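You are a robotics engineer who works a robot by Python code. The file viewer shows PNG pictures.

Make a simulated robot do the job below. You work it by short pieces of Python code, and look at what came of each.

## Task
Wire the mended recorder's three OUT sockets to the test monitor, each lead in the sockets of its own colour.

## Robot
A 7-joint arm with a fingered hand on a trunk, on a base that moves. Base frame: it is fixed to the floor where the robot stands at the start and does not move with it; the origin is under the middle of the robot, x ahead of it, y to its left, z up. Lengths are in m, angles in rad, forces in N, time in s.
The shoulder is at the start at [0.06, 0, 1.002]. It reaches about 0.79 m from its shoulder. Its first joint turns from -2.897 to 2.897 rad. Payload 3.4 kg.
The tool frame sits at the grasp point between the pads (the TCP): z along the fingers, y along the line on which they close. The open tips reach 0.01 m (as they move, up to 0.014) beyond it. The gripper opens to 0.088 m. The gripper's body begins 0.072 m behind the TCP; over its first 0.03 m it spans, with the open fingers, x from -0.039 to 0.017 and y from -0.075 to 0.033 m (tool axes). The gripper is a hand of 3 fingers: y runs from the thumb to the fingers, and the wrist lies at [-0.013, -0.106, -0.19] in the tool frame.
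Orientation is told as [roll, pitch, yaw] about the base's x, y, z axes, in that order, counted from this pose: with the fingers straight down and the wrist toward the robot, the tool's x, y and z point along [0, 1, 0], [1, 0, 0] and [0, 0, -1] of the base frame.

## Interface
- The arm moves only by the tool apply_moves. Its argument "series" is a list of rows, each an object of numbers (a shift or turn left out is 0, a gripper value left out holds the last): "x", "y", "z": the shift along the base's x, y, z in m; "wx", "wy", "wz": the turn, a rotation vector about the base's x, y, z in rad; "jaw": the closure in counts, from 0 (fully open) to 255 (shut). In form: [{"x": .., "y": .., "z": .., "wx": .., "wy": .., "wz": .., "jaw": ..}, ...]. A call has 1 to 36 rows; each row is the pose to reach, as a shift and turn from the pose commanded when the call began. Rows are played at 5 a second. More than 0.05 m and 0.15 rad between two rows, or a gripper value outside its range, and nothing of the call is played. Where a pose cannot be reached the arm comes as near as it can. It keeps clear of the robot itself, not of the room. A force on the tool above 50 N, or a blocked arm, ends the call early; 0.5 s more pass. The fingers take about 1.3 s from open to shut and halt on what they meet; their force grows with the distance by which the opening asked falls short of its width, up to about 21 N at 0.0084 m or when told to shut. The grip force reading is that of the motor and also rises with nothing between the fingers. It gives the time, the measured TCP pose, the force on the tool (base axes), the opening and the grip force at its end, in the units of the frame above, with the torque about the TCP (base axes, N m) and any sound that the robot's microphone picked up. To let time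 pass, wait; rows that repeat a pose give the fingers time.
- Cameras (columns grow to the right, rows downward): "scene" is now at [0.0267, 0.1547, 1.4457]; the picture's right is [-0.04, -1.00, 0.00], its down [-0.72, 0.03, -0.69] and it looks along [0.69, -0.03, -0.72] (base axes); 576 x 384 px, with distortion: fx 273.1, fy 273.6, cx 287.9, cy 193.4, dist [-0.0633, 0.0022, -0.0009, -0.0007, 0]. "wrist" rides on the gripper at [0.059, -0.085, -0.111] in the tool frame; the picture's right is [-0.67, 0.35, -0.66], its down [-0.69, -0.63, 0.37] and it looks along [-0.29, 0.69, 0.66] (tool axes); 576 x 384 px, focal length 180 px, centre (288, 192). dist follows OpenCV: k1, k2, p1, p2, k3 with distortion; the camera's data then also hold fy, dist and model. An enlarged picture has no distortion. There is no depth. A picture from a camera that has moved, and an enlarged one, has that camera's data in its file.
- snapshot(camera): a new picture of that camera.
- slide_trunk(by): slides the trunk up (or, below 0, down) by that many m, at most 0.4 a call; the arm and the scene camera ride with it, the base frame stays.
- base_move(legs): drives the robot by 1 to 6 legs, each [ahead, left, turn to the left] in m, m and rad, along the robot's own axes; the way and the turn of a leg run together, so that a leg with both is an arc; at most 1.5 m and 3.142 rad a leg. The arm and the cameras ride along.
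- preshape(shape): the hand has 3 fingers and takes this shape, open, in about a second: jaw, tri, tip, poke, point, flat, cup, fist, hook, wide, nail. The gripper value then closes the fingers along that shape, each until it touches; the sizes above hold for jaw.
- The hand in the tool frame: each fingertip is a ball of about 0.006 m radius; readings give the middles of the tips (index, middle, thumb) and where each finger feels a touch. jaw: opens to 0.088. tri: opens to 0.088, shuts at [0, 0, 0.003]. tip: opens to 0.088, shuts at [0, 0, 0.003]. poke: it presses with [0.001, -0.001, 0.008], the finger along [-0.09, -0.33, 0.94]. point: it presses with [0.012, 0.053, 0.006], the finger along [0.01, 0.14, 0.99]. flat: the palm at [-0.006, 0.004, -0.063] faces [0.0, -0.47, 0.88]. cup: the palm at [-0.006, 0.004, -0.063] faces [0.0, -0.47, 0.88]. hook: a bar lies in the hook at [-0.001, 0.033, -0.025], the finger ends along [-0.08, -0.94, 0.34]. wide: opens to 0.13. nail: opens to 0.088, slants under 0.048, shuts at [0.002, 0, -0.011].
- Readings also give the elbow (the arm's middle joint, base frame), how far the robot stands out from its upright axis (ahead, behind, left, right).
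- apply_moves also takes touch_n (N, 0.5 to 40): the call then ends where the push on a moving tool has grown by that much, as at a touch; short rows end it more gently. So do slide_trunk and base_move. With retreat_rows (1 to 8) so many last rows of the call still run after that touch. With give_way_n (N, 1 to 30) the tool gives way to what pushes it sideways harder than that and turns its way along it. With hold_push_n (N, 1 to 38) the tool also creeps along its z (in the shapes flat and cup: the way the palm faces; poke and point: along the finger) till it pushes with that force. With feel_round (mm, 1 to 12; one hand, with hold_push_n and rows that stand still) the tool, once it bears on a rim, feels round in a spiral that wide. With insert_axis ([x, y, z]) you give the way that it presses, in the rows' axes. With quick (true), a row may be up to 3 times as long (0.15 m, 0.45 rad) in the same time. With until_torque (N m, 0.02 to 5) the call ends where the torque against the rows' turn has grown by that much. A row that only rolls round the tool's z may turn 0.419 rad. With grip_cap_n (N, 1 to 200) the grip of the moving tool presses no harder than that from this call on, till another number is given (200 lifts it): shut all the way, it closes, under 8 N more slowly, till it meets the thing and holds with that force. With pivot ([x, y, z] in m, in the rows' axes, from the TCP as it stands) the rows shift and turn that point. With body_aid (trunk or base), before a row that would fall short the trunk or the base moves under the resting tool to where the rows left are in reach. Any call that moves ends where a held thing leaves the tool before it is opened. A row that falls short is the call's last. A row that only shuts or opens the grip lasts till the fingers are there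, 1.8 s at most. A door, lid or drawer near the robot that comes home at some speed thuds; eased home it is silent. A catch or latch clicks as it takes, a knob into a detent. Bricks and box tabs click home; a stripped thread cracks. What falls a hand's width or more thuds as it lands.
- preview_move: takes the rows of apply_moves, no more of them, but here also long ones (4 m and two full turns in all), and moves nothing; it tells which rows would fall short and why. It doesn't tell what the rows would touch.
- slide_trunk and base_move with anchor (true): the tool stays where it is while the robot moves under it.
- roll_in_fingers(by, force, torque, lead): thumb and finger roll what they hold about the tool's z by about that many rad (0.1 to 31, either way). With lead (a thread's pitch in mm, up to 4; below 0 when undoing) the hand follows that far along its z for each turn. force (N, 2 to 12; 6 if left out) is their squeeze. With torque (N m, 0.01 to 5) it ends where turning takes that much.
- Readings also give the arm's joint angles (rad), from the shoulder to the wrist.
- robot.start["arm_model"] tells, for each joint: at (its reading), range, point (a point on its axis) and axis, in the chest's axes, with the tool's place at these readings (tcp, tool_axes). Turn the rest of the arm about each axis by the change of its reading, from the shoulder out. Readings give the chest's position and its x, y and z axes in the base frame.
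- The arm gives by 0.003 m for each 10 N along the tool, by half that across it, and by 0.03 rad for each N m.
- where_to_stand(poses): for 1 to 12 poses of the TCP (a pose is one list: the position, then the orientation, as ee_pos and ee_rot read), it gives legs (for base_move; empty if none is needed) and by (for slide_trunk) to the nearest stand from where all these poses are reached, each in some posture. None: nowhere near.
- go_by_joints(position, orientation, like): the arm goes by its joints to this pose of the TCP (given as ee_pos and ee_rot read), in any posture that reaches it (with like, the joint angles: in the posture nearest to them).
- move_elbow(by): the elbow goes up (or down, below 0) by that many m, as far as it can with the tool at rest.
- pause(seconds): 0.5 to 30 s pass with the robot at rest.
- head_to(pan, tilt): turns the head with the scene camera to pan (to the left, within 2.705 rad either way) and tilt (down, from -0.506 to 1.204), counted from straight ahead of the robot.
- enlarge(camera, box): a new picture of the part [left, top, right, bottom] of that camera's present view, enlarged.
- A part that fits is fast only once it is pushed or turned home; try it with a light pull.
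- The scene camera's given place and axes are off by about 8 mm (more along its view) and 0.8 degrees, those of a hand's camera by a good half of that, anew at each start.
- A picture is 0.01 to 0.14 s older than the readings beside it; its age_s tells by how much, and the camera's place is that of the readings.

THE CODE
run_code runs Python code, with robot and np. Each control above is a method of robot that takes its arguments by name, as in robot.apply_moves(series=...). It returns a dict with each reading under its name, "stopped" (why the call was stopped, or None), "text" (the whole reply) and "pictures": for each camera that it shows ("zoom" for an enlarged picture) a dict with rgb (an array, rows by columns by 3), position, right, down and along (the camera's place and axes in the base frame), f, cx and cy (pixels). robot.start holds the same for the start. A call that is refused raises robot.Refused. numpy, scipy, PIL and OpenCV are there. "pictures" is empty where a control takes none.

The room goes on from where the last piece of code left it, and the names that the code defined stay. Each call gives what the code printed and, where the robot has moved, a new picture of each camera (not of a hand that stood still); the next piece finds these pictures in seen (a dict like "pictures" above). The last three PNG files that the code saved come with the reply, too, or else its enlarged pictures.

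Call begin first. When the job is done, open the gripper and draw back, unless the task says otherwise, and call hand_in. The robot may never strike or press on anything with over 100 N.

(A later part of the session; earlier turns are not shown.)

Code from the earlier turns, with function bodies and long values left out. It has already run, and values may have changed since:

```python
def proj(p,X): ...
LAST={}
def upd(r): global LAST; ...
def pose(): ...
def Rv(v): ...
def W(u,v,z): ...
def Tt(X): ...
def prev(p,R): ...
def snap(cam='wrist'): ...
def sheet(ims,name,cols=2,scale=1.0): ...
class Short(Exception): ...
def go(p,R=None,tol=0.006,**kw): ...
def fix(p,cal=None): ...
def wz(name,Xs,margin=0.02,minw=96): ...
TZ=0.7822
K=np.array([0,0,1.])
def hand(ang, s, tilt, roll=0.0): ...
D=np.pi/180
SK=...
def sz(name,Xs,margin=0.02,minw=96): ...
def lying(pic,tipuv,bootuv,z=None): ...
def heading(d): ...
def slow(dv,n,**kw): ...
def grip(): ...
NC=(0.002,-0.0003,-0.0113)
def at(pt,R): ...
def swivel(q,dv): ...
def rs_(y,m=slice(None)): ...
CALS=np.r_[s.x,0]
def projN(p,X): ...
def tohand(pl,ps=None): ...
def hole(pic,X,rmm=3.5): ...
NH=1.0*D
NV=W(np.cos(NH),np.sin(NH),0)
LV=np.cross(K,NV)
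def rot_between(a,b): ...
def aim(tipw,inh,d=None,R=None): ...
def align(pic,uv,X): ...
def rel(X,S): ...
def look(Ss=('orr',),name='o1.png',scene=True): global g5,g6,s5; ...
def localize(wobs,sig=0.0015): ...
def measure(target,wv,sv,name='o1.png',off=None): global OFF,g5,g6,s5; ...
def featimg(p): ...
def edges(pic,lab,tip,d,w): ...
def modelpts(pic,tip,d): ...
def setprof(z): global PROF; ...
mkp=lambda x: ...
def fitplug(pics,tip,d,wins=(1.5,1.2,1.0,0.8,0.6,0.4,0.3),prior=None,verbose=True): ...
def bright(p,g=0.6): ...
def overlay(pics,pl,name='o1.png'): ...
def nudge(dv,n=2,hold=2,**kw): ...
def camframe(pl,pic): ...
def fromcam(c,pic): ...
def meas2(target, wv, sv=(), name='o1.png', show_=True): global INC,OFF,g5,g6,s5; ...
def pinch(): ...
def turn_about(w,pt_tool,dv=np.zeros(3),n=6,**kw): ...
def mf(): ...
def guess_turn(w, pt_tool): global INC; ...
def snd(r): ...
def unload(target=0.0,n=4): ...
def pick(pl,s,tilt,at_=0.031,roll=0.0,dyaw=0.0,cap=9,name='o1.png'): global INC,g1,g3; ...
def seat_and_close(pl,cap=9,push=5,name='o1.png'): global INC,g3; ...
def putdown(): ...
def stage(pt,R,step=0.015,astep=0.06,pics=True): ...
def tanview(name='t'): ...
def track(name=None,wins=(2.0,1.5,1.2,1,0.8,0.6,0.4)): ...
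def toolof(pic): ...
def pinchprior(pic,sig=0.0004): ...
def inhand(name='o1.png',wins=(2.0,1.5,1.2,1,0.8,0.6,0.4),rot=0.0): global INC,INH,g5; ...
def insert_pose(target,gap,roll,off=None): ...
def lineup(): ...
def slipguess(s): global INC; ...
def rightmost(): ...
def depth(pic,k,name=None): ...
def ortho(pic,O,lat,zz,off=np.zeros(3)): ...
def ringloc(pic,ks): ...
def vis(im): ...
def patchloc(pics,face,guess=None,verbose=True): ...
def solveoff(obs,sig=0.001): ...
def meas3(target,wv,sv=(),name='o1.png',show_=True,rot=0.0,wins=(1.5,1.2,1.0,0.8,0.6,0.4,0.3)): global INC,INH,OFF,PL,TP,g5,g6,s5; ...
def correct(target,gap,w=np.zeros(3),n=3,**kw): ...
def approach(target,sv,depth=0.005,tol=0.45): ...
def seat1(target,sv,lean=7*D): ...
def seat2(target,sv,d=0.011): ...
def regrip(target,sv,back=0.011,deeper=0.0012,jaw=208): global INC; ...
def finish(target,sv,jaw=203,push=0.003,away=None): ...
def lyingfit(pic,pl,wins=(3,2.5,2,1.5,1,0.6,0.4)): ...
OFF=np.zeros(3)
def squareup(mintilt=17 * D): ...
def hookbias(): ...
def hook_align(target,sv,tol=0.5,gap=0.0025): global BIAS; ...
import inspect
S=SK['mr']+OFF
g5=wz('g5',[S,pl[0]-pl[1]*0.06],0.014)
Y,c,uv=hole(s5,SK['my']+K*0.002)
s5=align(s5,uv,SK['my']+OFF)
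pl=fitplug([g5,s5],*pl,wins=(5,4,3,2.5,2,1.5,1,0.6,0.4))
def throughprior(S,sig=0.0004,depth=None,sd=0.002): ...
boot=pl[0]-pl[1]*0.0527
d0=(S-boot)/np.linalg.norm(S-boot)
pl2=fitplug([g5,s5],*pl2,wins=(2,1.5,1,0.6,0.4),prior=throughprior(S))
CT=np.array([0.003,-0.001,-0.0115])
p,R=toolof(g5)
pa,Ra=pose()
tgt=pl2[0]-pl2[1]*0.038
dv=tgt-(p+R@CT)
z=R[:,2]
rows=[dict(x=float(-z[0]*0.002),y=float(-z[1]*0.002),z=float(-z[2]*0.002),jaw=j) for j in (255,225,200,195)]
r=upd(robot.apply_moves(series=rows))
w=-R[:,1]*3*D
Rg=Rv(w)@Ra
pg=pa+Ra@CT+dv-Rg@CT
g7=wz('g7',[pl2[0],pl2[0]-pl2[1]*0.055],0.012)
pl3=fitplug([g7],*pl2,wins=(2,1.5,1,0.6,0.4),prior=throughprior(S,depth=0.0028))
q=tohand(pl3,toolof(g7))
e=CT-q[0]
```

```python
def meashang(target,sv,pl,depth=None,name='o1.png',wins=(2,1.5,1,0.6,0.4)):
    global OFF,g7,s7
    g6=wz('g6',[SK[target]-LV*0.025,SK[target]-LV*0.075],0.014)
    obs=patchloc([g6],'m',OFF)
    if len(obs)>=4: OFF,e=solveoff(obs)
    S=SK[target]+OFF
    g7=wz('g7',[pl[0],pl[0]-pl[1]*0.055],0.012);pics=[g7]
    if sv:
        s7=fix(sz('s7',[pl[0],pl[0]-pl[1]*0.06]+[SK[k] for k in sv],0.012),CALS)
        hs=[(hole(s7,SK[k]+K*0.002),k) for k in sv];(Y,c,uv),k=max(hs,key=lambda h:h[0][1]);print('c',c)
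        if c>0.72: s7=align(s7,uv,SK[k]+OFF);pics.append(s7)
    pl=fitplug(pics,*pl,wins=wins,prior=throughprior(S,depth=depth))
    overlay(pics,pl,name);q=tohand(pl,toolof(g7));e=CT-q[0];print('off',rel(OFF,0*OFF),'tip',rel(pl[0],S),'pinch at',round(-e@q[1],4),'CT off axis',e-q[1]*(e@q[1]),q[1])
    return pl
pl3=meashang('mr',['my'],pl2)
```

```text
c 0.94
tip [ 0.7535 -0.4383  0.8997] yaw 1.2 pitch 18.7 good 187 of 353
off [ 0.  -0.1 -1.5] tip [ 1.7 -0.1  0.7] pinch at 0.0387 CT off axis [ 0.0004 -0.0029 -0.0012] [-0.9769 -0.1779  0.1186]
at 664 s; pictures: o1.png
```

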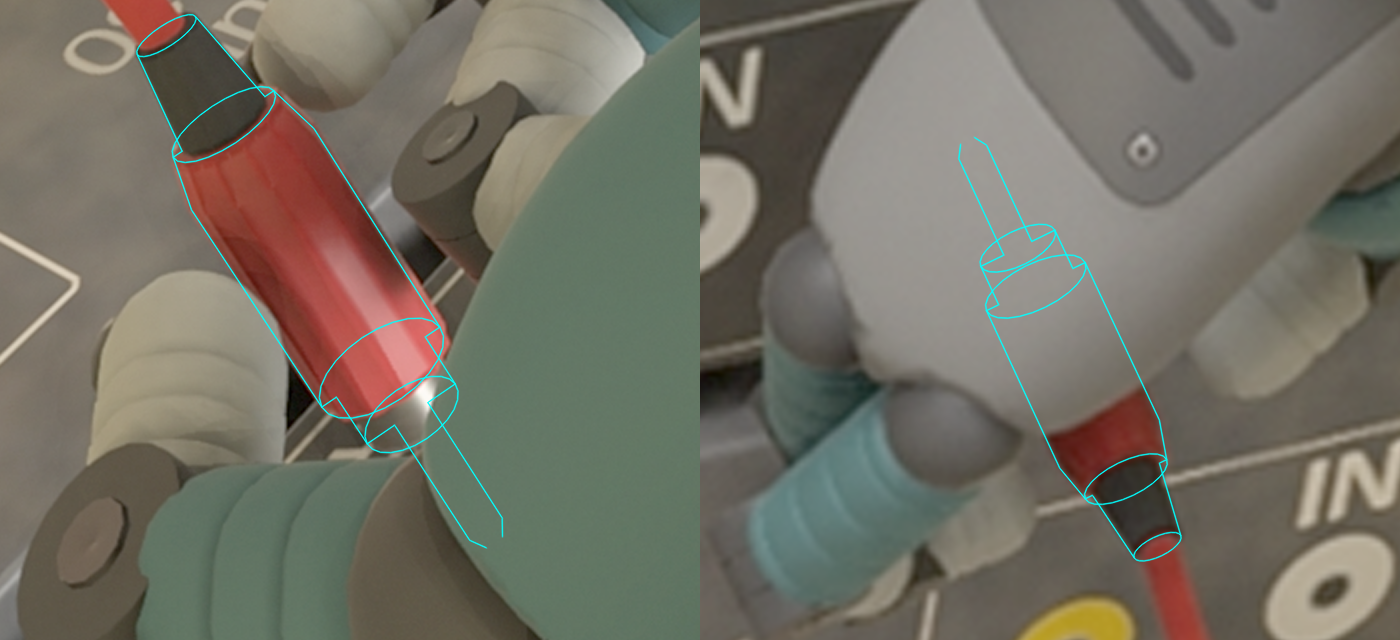

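```python
p,R=toolof(g7)
dv=pl3[0]-pl3[1]*0.037-(p+R@CT)+R[:,2]*0.0004;print(R.T@dv)
p0=pose()[0]
r=nudge(dv,n=2,hold=1);print(R.T@(pose()[0]-p0))
r=upd(robot.apply_moves(series=[dict(jaw=255)]*6,grip_cap_n=9));print(r['stopped'],mf());grip()
INC=camframe(pl3,fix(snap()))
meas3('mr',None,['my'],name='o1.png',wins=(3,2.5,2,1.5,1,0.6,0.4));print(LAST['joint angles'])
```

```text
[-0.0021  0.0026  0.0018]
[-0.0002  0.0045  0.0032]
None (array([-0. , -0. ,  0.1]), array([-0.05, -0.  ,  0.01]))
w 0.0 F 9.2 tips [[0.0065, 0.0012, -0.0112], [-0.0069, -0.0027, -0.0485], [0.002, -0.0055, -0.0123]] touch None
tip [ 0.7512 -0.4427  0.9042] yaw -5.9 pitch 25.4 good 55 of 324
off [ 0.2  0.5 -2.1] 14 TIP rel [-0.8 -5.   5.8] tilt 2.4 pinch 0.0378 ahead u 0.735 right -0.535
[0.588, 1.047, 0.134, 0.688, 0.304, 1.312, -2.442]
at 667 s; pictures: scene, wrist, o1.png
```

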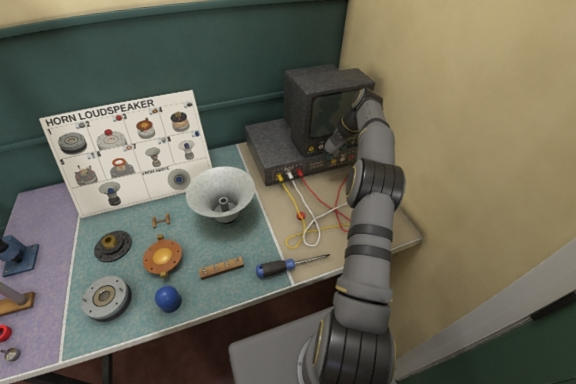

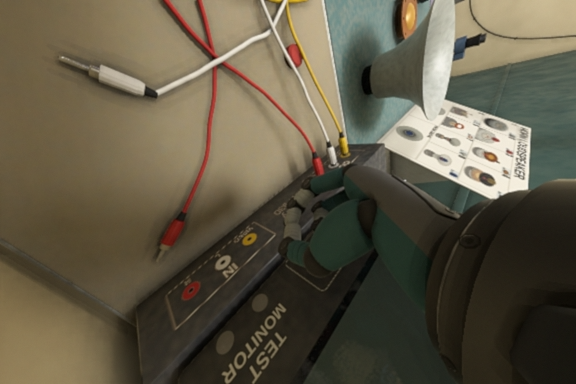

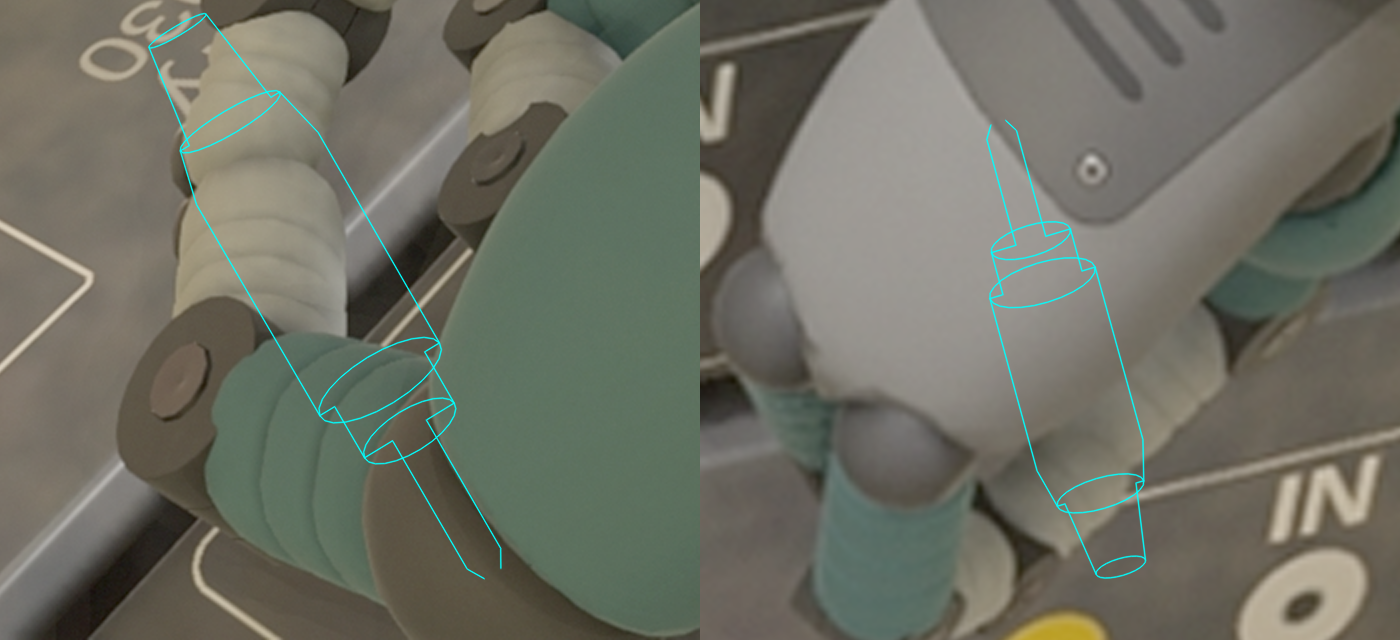

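```python
print(r['text'])
r=slow(-NV*0.05+K*0.01,6,touch_n=4);print(r['stopped'])
r=upd(robot.apply_moves(series=[dict(jaw=193)]*3));grip()
p,R=pose();print(Tt(p),LAST['joint angles'],Tt(LAST['elbow']),LAST['stands out'],LAST['robot x, y, heading'])
w=fix(snap())
from PIL import Image
Image.fromarray(w['rgb']).resize((1152,768),Image.LANCZOS).save('o1.png')
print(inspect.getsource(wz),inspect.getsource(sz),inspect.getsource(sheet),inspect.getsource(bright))
```

```text
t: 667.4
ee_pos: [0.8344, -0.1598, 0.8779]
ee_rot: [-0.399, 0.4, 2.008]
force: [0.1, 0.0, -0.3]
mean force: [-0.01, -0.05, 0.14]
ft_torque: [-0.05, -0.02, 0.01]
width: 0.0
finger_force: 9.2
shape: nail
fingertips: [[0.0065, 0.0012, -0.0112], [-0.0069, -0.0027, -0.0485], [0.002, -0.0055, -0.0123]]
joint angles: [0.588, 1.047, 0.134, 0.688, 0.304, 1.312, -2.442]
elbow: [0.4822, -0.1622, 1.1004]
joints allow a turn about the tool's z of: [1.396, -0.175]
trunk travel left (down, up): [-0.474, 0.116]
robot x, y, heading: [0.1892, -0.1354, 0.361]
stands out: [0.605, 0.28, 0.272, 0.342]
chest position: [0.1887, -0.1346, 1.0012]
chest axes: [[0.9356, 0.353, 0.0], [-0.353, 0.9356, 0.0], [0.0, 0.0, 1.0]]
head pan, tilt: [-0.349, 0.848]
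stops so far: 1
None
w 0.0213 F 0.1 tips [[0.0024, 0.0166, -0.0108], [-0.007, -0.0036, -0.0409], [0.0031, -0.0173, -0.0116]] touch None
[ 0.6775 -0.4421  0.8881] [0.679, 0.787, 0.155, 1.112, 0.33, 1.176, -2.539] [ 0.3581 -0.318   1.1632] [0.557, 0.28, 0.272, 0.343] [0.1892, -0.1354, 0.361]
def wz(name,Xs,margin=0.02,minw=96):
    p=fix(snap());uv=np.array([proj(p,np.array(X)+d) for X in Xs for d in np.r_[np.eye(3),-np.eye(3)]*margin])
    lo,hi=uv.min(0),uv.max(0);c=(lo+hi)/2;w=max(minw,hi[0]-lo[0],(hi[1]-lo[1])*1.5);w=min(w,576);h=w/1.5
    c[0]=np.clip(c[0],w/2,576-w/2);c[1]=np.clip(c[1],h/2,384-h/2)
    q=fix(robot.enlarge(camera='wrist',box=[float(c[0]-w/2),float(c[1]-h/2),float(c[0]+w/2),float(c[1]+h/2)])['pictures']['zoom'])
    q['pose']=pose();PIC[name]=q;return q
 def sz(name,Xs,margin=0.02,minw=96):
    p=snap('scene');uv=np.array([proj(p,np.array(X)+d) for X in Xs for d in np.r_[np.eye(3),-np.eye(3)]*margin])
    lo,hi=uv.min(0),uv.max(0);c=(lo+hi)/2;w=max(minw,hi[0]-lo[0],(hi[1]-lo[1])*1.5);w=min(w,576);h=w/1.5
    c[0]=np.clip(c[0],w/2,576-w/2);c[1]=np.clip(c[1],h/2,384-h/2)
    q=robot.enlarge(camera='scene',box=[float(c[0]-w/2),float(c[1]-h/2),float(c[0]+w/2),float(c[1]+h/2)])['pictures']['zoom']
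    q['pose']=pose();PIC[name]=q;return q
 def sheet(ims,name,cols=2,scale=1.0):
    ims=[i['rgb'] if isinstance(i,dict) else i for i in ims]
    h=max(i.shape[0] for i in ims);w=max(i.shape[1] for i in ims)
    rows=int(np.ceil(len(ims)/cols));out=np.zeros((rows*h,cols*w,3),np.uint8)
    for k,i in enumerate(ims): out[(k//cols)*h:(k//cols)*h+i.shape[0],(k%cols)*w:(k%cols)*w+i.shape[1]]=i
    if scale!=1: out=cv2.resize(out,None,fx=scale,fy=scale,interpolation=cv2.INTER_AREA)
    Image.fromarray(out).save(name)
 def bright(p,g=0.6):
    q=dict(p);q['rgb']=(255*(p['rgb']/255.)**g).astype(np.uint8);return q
at 671 s; pictures: scene, wrist, o1.png
```

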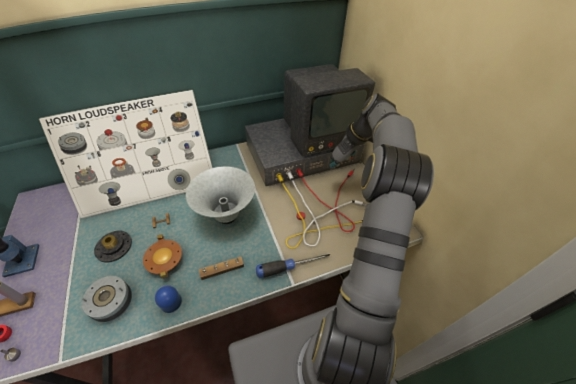

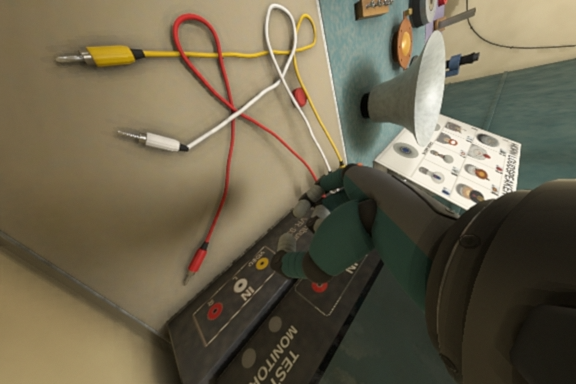

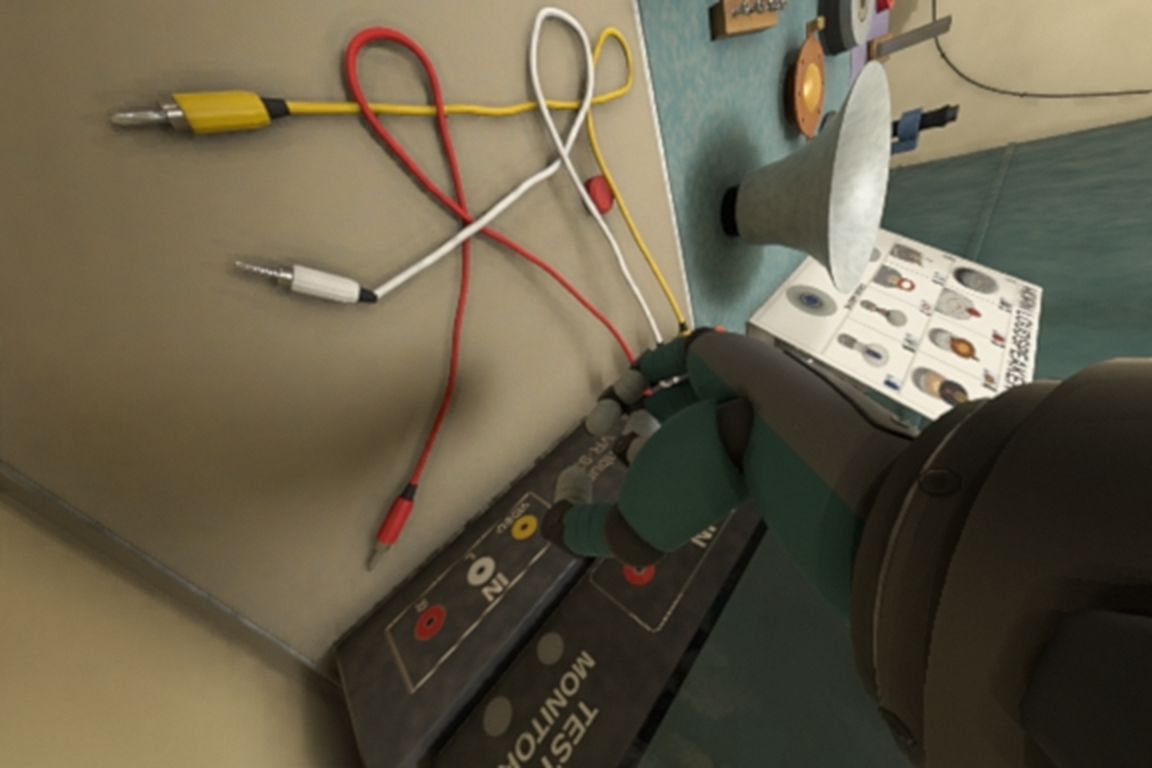

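```python
w=fix(snap())
plr=lying(w,(371/2,568/2),(412/2,486/2))
g=wz('g',[plr[0],plr[0]-plr[1]*0.055],0.012);plr=lyingfit(g,plr);overlay([g],plr,'o1.png')
plw=lying(w,(235/2,264/2),(377/2,297/2))
ply=lying(w,(112/2,119/2),(288/2,107/2))
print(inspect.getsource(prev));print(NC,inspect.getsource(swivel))
t=tanview();sheet([bright(t,0.8)],'o2.png',cols=1)
```

```text
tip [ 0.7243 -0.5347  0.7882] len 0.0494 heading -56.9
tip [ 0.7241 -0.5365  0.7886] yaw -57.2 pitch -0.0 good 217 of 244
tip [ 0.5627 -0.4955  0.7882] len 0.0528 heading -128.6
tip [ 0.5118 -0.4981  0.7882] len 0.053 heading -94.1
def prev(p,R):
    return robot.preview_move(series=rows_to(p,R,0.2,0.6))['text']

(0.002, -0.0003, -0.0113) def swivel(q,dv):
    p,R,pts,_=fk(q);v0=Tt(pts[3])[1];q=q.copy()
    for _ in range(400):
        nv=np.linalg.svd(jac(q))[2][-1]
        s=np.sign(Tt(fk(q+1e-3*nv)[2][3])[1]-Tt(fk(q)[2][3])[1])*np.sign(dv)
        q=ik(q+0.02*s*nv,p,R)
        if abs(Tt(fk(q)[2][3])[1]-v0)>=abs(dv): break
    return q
at 671 s; pictures: o1.png, o2.png
```

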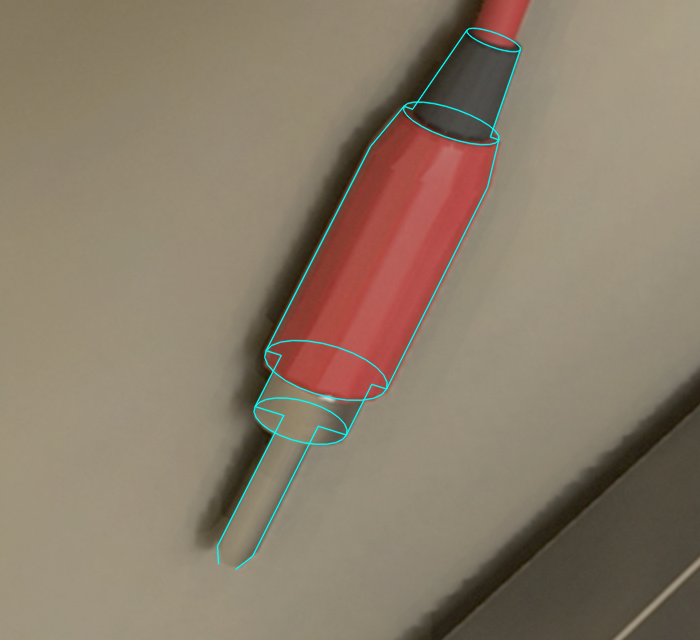

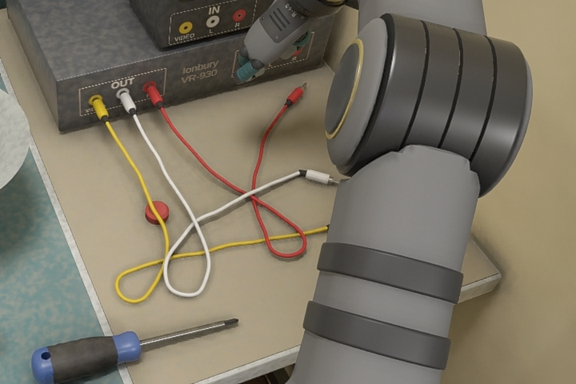

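```python
PC=np.array(NC)
hr=heading(plr[1]);print(np.degrees(hr))
Rg=hand(hr,-1,26*D,0)
m=plr[0]-plr[1]*0.034;m[2]=TZ+0.0075
print(Tt(m),'wrist',Tt(m+Rg@np.array([-0.015,-0.106,-0.179])))
R1=hand(hr/2,-1,26*D,-10*D)
print(prev(at(W(0.66,-0.45,0.88),R1),R1));print(prev(at(m+K*0.04,Rg),Rg))
stage(W(0.66,-0.45,0.88),R1,pics=False);print(rightmost(),LAST['stands out'])
stage(m+K*0.07-NV*0.015+LV*0.02,Rg,pics=False);print(rightmost(),LAST['stands out'])
```

```text
-57.22247196218857
[ 0.7056 -0.5079  0.7897] wrist [ 0.5813 -0.5106  0.9572]
every row is in reach
fingertips at the last pose, as now bent (base frame): [[0.778, -0.176, 0.878], [0.771, -0.189, 0.911], [0.773, -0.208, 0.884]]
every row is in reach
fingertips at the last pose, as now bent (base frame): [[0.848, -0.217, 0.83], [0.833, -0.23, 0.86], [0.828, -0.243, 0.831]]
[ 0.6661 -0.4558  0.8722] [0.787, 0.677, 0.175, 1.405, 0.602, 0.85, -2.285] elbow [ 0.3286 -0.3204  1.1843] F 0.0 w 0.0213 [0.5 0.5 0.5]
-0.542 [0.56, 0.28, 0.272, 0.349]
[ 0.6941 -0.4922  0.8493] [0.787, 0.754, 0.166, 1.407, 0.801, 0.534, -2.032] elbow [ 0.3391 -0.3289  1.1657] F 0.0 w 0.0213 [ 0.7  0.6 -0.2]
-0.541 [0.601, 0.28, 0.272, 0.348]
at 676 s; pictures: scene, wrist
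```

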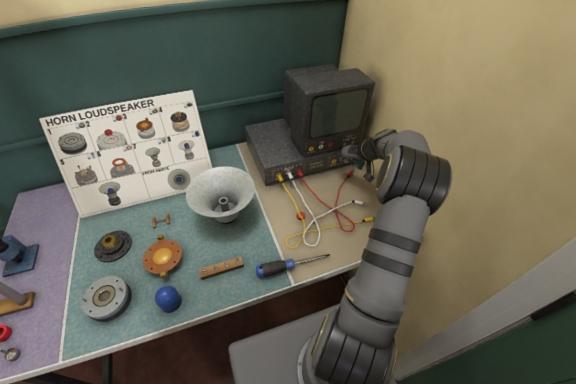

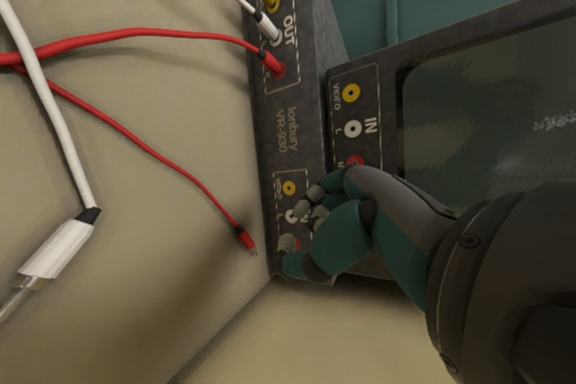

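```python
g=wz('g',[plr[0],plr[0]-plr[1]*0.055],0.012);plr=lyingfit(g,plr)
pl=pick(plr,-1,27*D,at_=0.034,roll=3*D)
print(rightmost(),LAST['stands out'])
```

```text
tip [ 0.7256 -0.5355  0.7886] yaw -57.0 pitch -0.0 good 208 of 244
tip [ 0.7267 -0.5373  0.7886] yaw -56.9 pitch 0.0 good 220 of 244
stands out [0.616, 0.28, 0.272, 0.368]
touch at [ 0.0001  0.0006 -0.001 ] [None, None, [0.0066, -0.0133, -0.0063]] True stands out [0.618, 0.28, 0.272, 0.366]
[ 0.0012 -0.0003  0.0001] [0.8, 0.8, 3.3]
w 0.0218 F 0.1 tips [[0.0024, 0.0166, -0.0108], [-0.007, -0.0036, -0.0409], [0.0022, -0.0161, -0.0114]] touch [None, None, [0.0058, -0.0125, -0.006]]
[ 0.0011 -0.0001  0.    ] [0.6, 0.1, 3.1]
w 0.0073 F 4.9 tips [[0.0027, 0.007, -0.0114], [-0.0069, -0.003, -0.0463], [0.0017, -0.0124, -0.012]] touch [[0.0031, 0.0028, -0.0068], None, [0.0017, -0.008, -0.0104]]
tip [ 0.7246 -0.5372  0.7923] yaw -60.4 pitch 8.9 good 68 of 164
w 0.0068 F 3.0 tips [[0.0036, 0.0065, -0.0098], [-0.0066, -0.0024, -0.0463], [0.0017, -0.0124, -0.012]] touch [[0.0028, 0.003, -0.0106], None, [0.0018, -0.0081, -0.0123]]
w 0.0059 F 3.8 tips [[0.0036, 0.0065, -0.0098], [-0.0075, -0.0026, -0.0455], [0.0017, -0.0124, -0.012]] touch [[0.0018, 0.0031, -0.01], None, [0.002, -0.008, -0.0112]]
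tip [ 0.7222 -0.537   0.803 ] yaw -59.1 pitch 4.9 good 105 of 165
in hand (array([-0.0279, -0.0043,  0.0014]), array([-0.9268, -0.0344,  0.3741])) tilt 22.0 pinch at 0.033 off axis [-0.      0.0002  0.    ]
-0.56 [0.612, 0.28, 0.272, 0.367]
at 689 s; pictures: scene, wrist, o1.png
```

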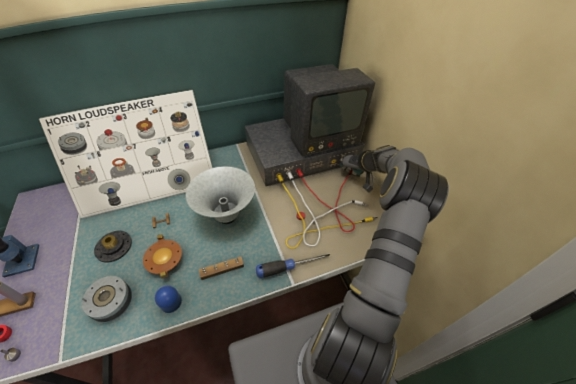

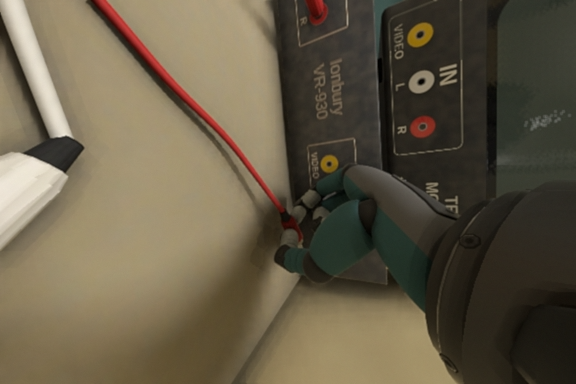

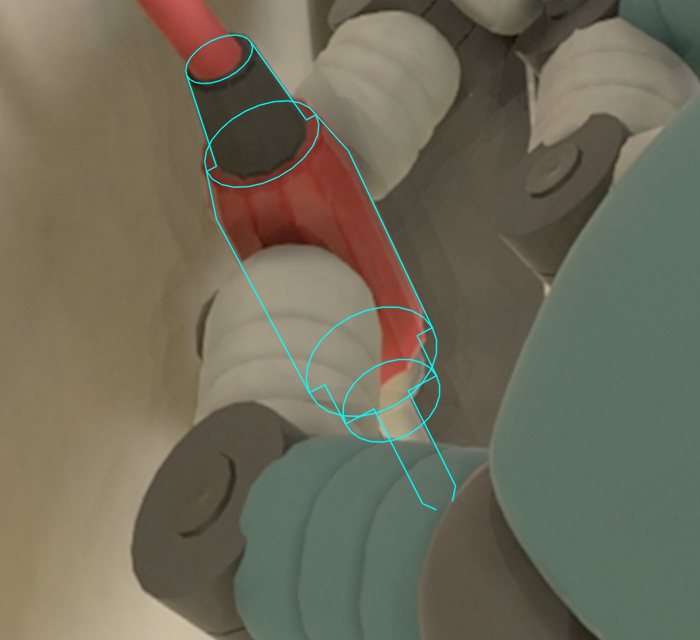

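```python
p,R=pose();c=p+R@pinch();print(Tt(c))
dv=W(0.678,-0.448,0)-W(*Tt(c)[:2],0)
go(p+dv,R,step=0.008,touch_n=4);grip()
putdown()
w=fix(snap());pl=(pl[0]+dv-K*0.014,pl[1])
g=wz('g',[pl[0],pl[0]-pl[1]*0.055],0.02);sheet([bright(g,0.8)],'o1.png',cols=1)
print(proj(g,pl[0]),proj(g,pl[0]-pl[1]*0.0527))
```

```text
[ 0.706  -0.5091  0.8018]
w 0.0058 F 4.2 tips [[0.0036, 0.0065, -0.0098], [-0.0075, -0.0026, -0.0455], [0.0017, -0.0124, -0.012]] touch [[0.0031, 0.0029, -0.0095], None, [0.0021, -0.0075, -0.0112]]
True
w 0.0215 F 0.0 tips [[0.0015, 0.0173, -0.0102], [-0.0071, -0.0038, -0.0405], [0.0012, -0.0176, -0.011]] touch [None, None, [0.0065, -0.014, -0.0047]]
[349.3089 288.3775] [235.014  112.0492]
at 699 s; pictures: scene, wrist, o1.png
```

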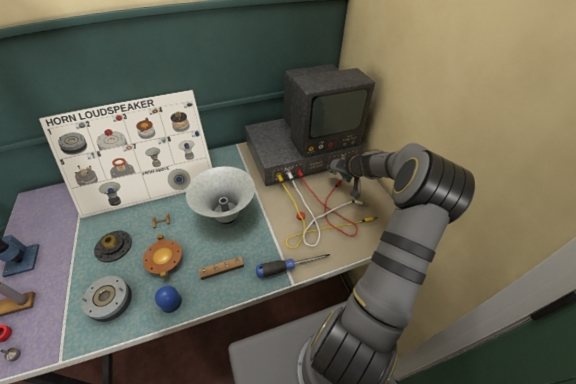

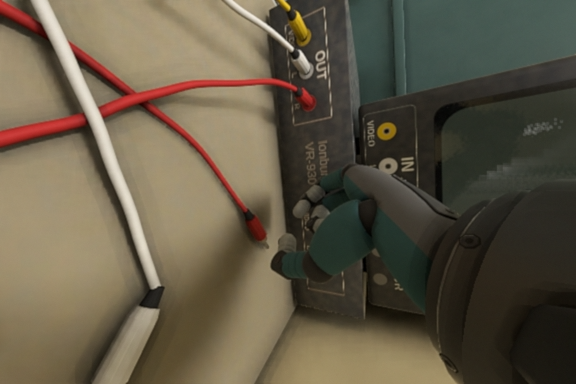

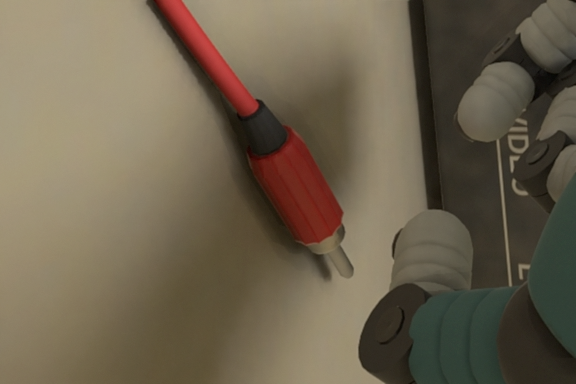

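```python
plr=lying(g,(349,274),(248,108));plr=lyingfit(g,plr)
hr=heading(plr[1]);PC=np.array(NC)
m=plr[0]-plr[1]*0.036;m[2]=TZ+0.0075
for t in (13,1):
    Rg=hand(hr,-1,t*D,0)
    stage(m+K*0.04,Rg,pics=False);print('right',rightmost(),'ahead',LAST['stands out'][0]+0.129)
```

```text
tip [ 0.6959 -0.4734  0.7882] len 0.0523 heading -56.0
tip [ 0.6956 -0.4739  0.7886] yaw -56.3 pitch -0.0 good 215 of 244
[ 0.6777 -0.4492  0.8186] [0.771, 0.791, 0.171, 1.414, 0.737, 0.656, -1.868] elbow [ 0.3478 -0.3316  1.1601] F 0.0 w 0.0215 [-0.5 -0.7  0.2]
right -0.534 ahead 0.718
[ 0.6776 -0.4457  0.8192] [0.73, 0.93, 0.098, 1.147, 0.661, 0.956, -1.627] elbow [ 0.3637 -0.3399  1.1272] F 0.0 w 0.0215 [ 0.1 -0.1 -0.6]
right -0.571 ahead 0.721
at 702 s; pictures: scene, wrist
```

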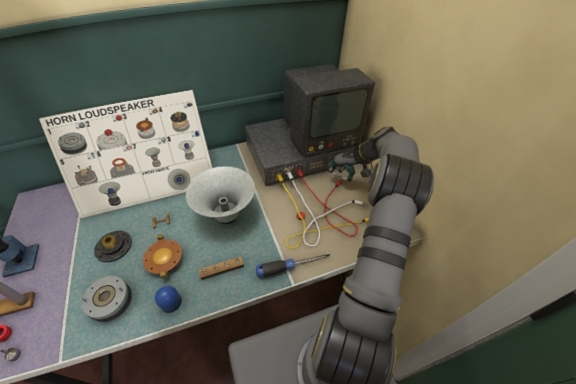

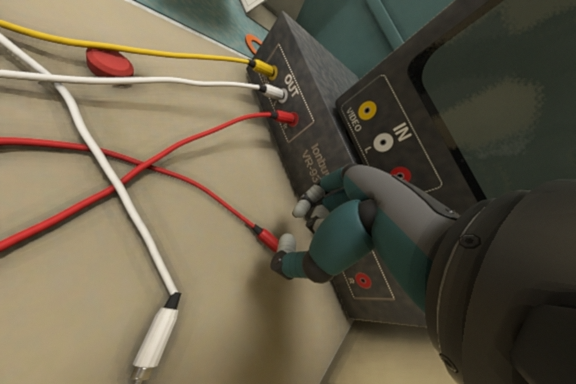

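```python
pl=pick(plr,-1,1*D,at_=0.0355)
print(rightmost(),LAST['stands out'])
```

```text
tip [ 0.6961 -0.4749  0.7886] yaw -56.0 pitch -0.0 good 180 of 244
stands out [0.591, 0.28, 0.272, 0.377]
touch at [ 0.0004  0.0004 -0.0013] [[0.0057, 0.0124, -0.0042], None, None] True stands out [0.593, 0.28, 0.272, 0.377]
[ 0.0003  0.0004 -0.0013] [-0.6, 0.5, 2.9]
w 0.0214 F 0.0 tips [[0.0021, 0.0175, -0.0108], [-0.0068, -0.0041, -0.0389], [0.0014, -0.0165, -0.0115]] touch [[0.0054, 0.0136, -0.0035], None, None]
[ 0.0018  0.0006 -0.0015] [-0.5, 1.4, 2.7]
w 0.0072 F 4.7 tips [[0.0028, 0.0082, -0.0113], [-0.0067, -0.0036, -0.048], [0.0024, -0.0123, -0.0121]] touch [[0.0041, 0.0063, -0.0083], None, [0.0023, -0.0069, -0.0119]]
tip [ 0.6949 -0.4749  0.7885] yaw -54.7 pitch -1.9 good 104 of 164
w 0.0063 F 5.5 tips [[0.0032, 0.0075, -0.0106], [-0.0073, -0.0024, -0.0484], [0.0024, -0.0123, -0.0121]] touch [[0.0032, 0.0041, -0.011], None, [0.0019, -0.0067, -0.0115]]
w 0.0056 F 9.0 tips [[0.0028, 0.0067, -0.0099], [-0.007, -0.0024, -0.0474], [0.0018, -0.0104, -0.012]] touch [[0.0025, 0.0039, -0.0095], None, [0.0019, -0.007, -0.0118]]
tip [ 0.6968 -0.4769  0.8011] yaw -56.5 pitch 0.8 good 103 of 165
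in hand (array([-0.0341, -0.0016, -0.0104]), array([-0.9999, -0.0122,  0.0098])) tilt 0.6 pinch at 0.0364 off axis [ 0.     -0.0007 -0.0002]
-0.571 [0.588, 0.28, 0.272, 0.378]
at 714 s; pictures: scene, wrist, o1.png
```

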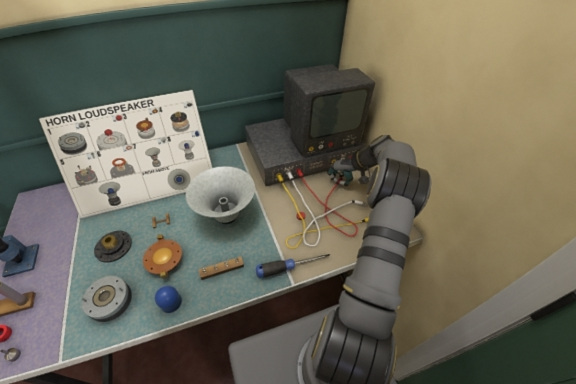

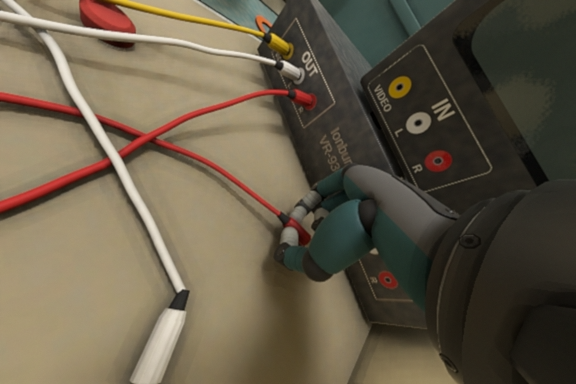

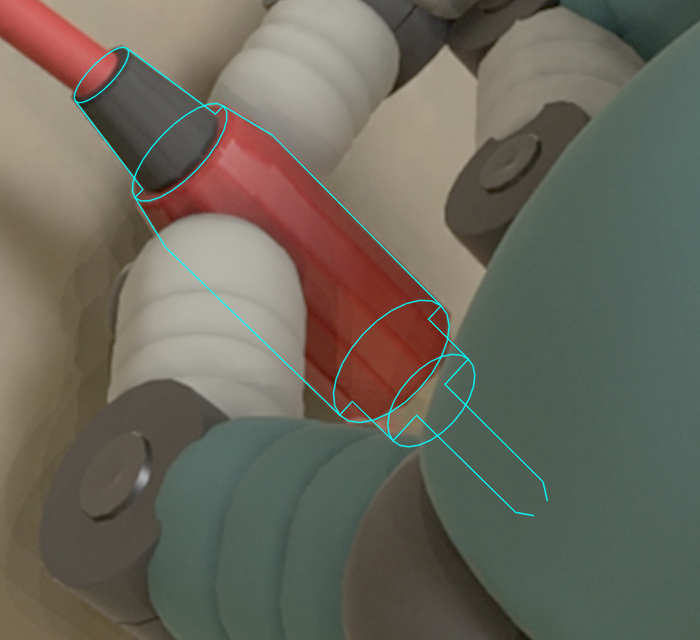

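```python
PC=pinch()
stage(W(0.665,-0.43,0.83),hand(-30*D,-1,12*D,-12*D),pics=False)
r=upd(robot.base_move(legs=[[0.019,0,0]],anchor=True));print(r['stopped'],Tt(np.r_[r['robot x, y, heading'][:2],0]),r['robot x, y, heading'][2]);grip()
r=upd(robot.slide_trunk(by=0.05,anchor=True));print(r['stopped'],Tt(r['chest position']),r['joint angles']);grip()
inhand();print(np.degrees(NH))
```

```text
[ 0.6691 -0.4304  0.8194] [0.66, 0.864, 0.112, 1.21, 0.447, 0.976, -1.955] elbow [ 0.3666 -0.3253  1.1432] F 8.9 w 0.0049 [ 0.2  0.2 -0.7]
None [ 0.148  -0.1935  0.    ] 0.362
w 0.0048 F 9.2 tips [[0.0052, 0.0065, -0.0094], [-0.0075, -0.0007, -0.0501], [0.0016, -0.0112, -0.0109]] touch [[0.0045, 0.0039, -0.0098], None, [0.003, -0.0071, -0.0116]]
None [ 0.1491 -0.1921  1.0483] [0.702, 0.901, 0.133, 1.319, 0.476, 0.855, -2.054]
w 0.0051 F 8.9 tips [[0.004, 0.0077, -0.01], [-0.0075, -0.0007, -0.0501], [0.0027, -0.0113, -0.0104]] touch [[0.0046, 0.0038, -0.011], None, [0.0026, -0.0072, -0.0112]]
tip [ 0.6954 -0.4452  0.8343] yaw -27.8 pitch 9.3 good 101 of 165
in hand (array([-0.0332, -0.0009, -0.0092]), array([-0.9994,  0.0073,  0.0329])) tilt 1.9 pinch at 0.0366 off axis [ 0.     -0.0007  0.0003]
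1.0
at 719 s; pictures: scene, wrist, o1.png
```

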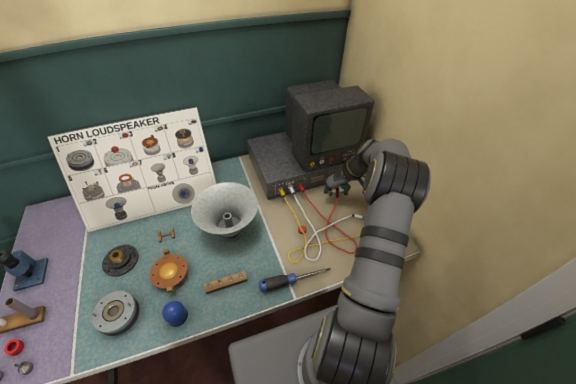

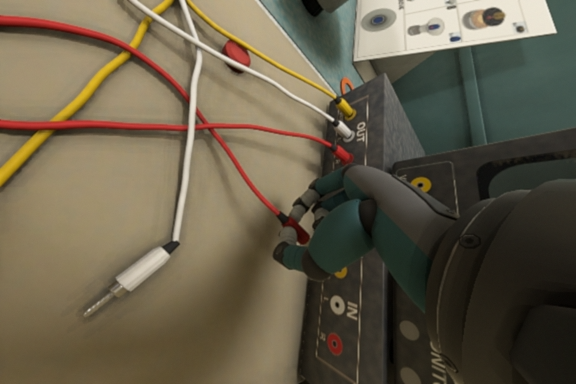

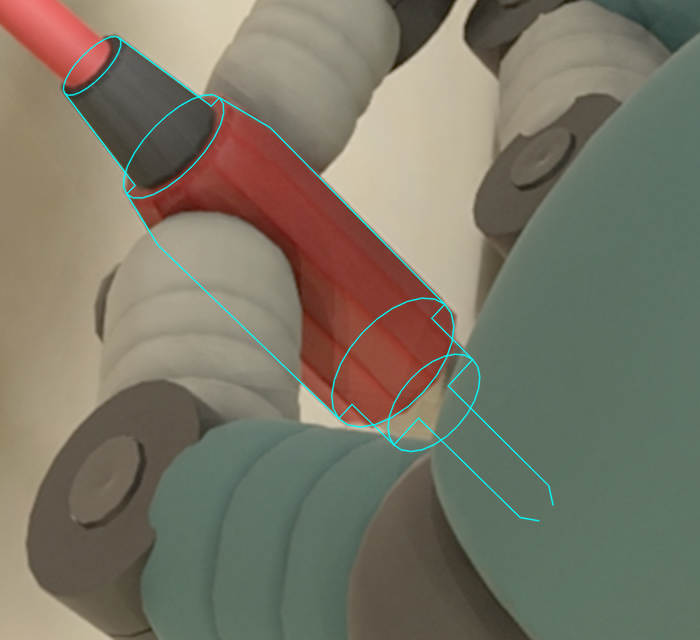

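```python
OFF=np.array(K*-0.0015)
Rg=hand(NH,-1,16*D,-22*D)
def tipgo(target,gap,R,dz=0.0,step=0.012):
    p=SK[target]+OFF-NV*gap+K*dz-R@INH[0]
    t=prev(p,R)
    if 'every row' not in t: print(t);raise Short()
    go(p,R,step=step,astep=0.06,touch_n=5) if gap<0.02 else go(p,R,step=step,astep=0.06)
tipgo('mr',0.04,Rg,dz=-0.005);grip()
tipgo('mr',0.012,Rg);grip()
meas3('mr',None,['my'],name='o1.png');print(LAST['joint angles'],Tt(LAST['elbow']))
```

```text
w 0.0051 F 9.9 tips [[0.0044, 0.0069, -0.0112], [-0.0075, -0.0007, -0.0501], [0.0037, -0.0109, -0.0114]] touch [[0.0047, 0.0041, -0.0108], None, [0.0038, -0.0065, -0.0107]]
w 0.0051 F 8.5 tips [[0.0025, 0.0077, -0.0105], [-0.0075, -0.0007, -0.0501], [0.0037, -0.0109, -0.0114]] touch [[0.0028, 0.0042, -0.0112], None, [0.0029, -0.007, -0.0105]]
tip [ 0.7361 -0.4393  0.9009] yaw 0.8 pitch 16.7 good 170 of 324
off [-0.8  1.4 -0.3] 15 TIP rel [-15.   -2.3   0.7] tilt 0.5 pinch 0.0363 ahead u 0.732 right -0.534
[0.63, 0.983, 0.162, 0.937, 0.239, 1.192, -2.353] [ 0.4015 -0.326   1.1644]
at 723 s; pictures: scene, wrist, o1.png
```

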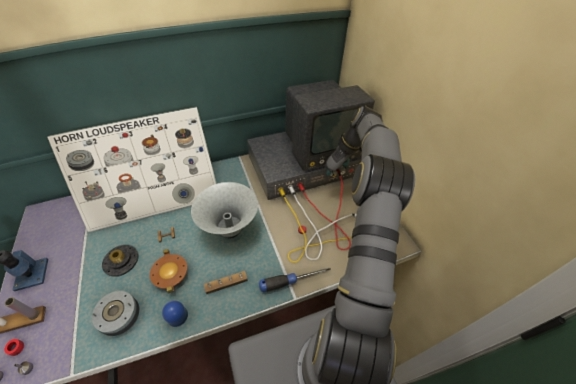

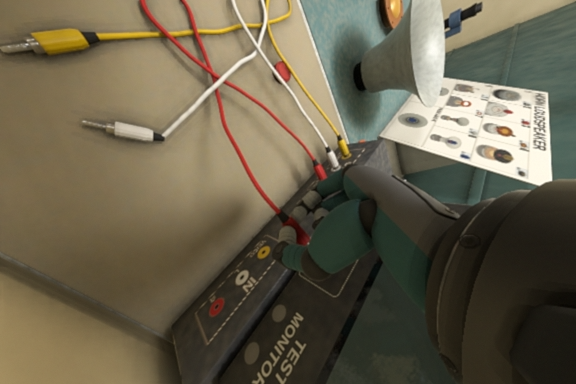

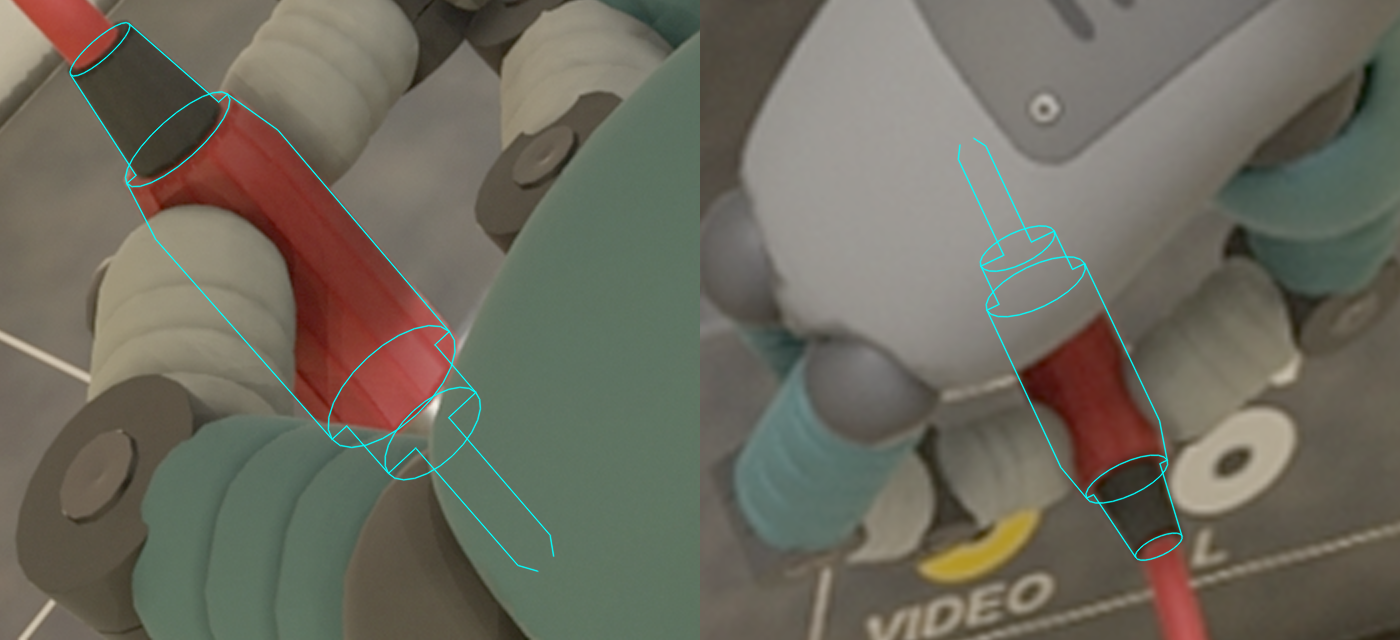

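```python
hook_align('mr',['my']);grip();print(mf())
```

```text
tip [ 0.7505 -0.4361  0.9015] yaw 4.4 pitch 16.4 good 175 of 324
off [-0.2  0.5 -1.2] 14 TIP rel [-1.   1.6  2.1] tilt -0.3 pinch 0.0368 ahead u 0.745 right -0.532
tip [ 0.7494 -0.4378  0.9009] yaw 4.6 pitch 16.3 good 165 of 324
off [ 0.1  0.3 -0.8] 14 TIP rel [-2.5  0.2  1.2] tilt -0.3 pinch 0.0369 ahead u 0.744 right -0.533
error [-2.5  0.1  0.4]
w 0.0057 F 9.3 tips [[0.0025, 0.0077, -0.0105], [-0.0075, -0.0007, -0.0501], [0.0036, -0.0112, -0.0123]] touch [[0.0029, 0.0045, -0.0104], None, [0.0023, -0.0071, -0.0111]]
(array([ 0.2, -0.3, -0.2]), array([-0.01, -0.01,  0.02]))
at 726 s; pictures: scene, wrist, o1.png
```

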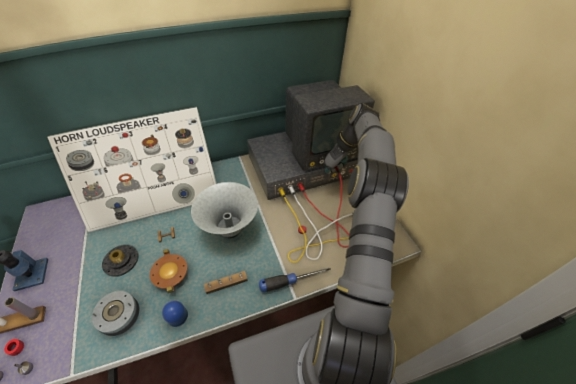

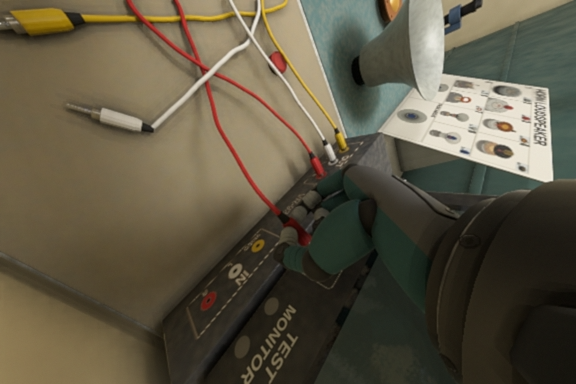

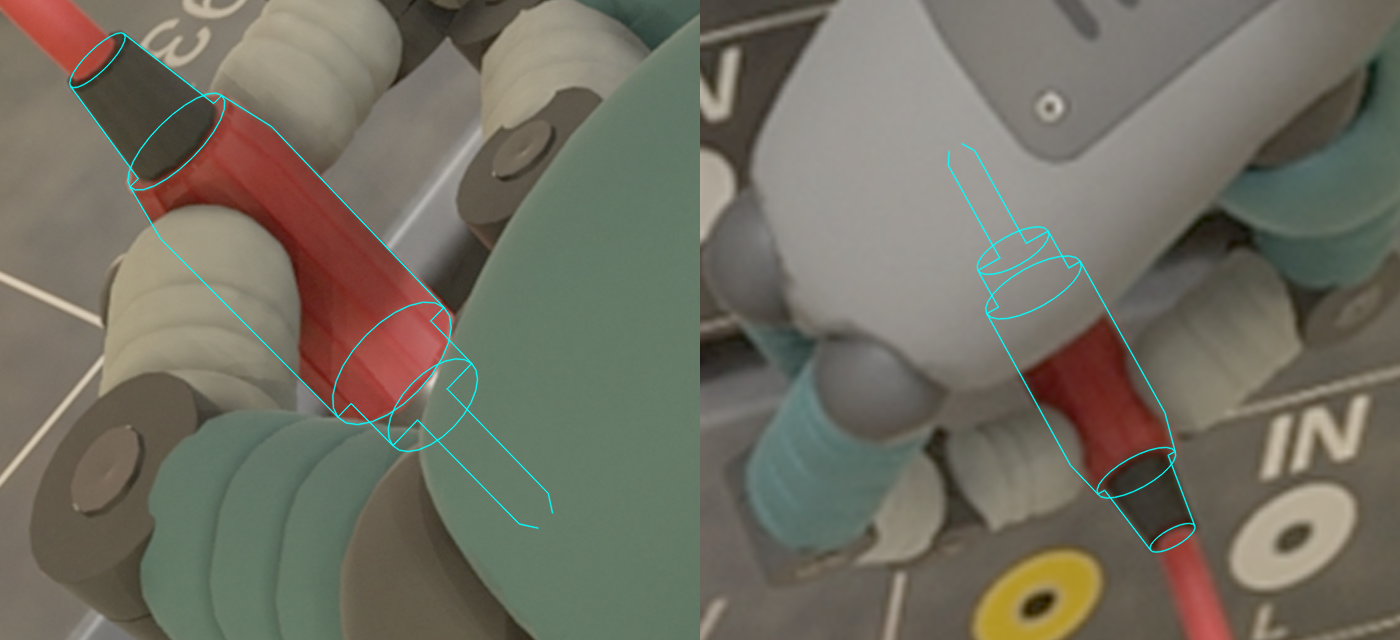

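```python
def pinchrel(target):
    return rel(TP[0]+TP[1]@pinch(),SK[target]+OFF)
def hookin(target,sv,d=0.0058):
    p0=pose()[0]
    r=slow(NV*d-K*0.0004,14,touch_n=2.0);print(r['stopped'],Tt(r['force']),rel(pose()[0],p0))
    r=upd(robot.pause(seconds=0.6));print(mf());grip()
    meas3(target,None,sv,name='o1.png');print('pinch rel',pinchrel(target))
hookin('mr',['my'])
```

```text
stopped in row 14: the force on the tool changed by as much as was asked; the commanded pose now lies on the row's line, as far along as the tool got [-1.6716 -0.7654 -0.9   ] [ 4.3 -0.1  0.2]
(array([-1.9,  0.3, -0.9]), array([-0.02, -0.02,  0.04]))
w 0.0057 F 9.2 tips [[0.0025, 0.0077, -0.0105], [-0.0075, -0.0007, -0.0501], [0.0036, -0.0112, -0.0123]] touch [[0.0037, 0.0035, -0.011], None, [0.0027, -0.0079, -0.0109]]
tip [ 0.754  -0.4369  0.9005] yaw 5.4 pitch 15.3 good 169 of 324
off [ 0.4  1.4 -1.3] 13 TIP rel [ 1.8 -0.1  1.3] tilt 0.4 pinch 0.0366 ahead u 0.748 right -0.534
pinch rel [-33.5  -3.1  -7.9]
at 730 s; pictures: scene, wrist, o1.png
```

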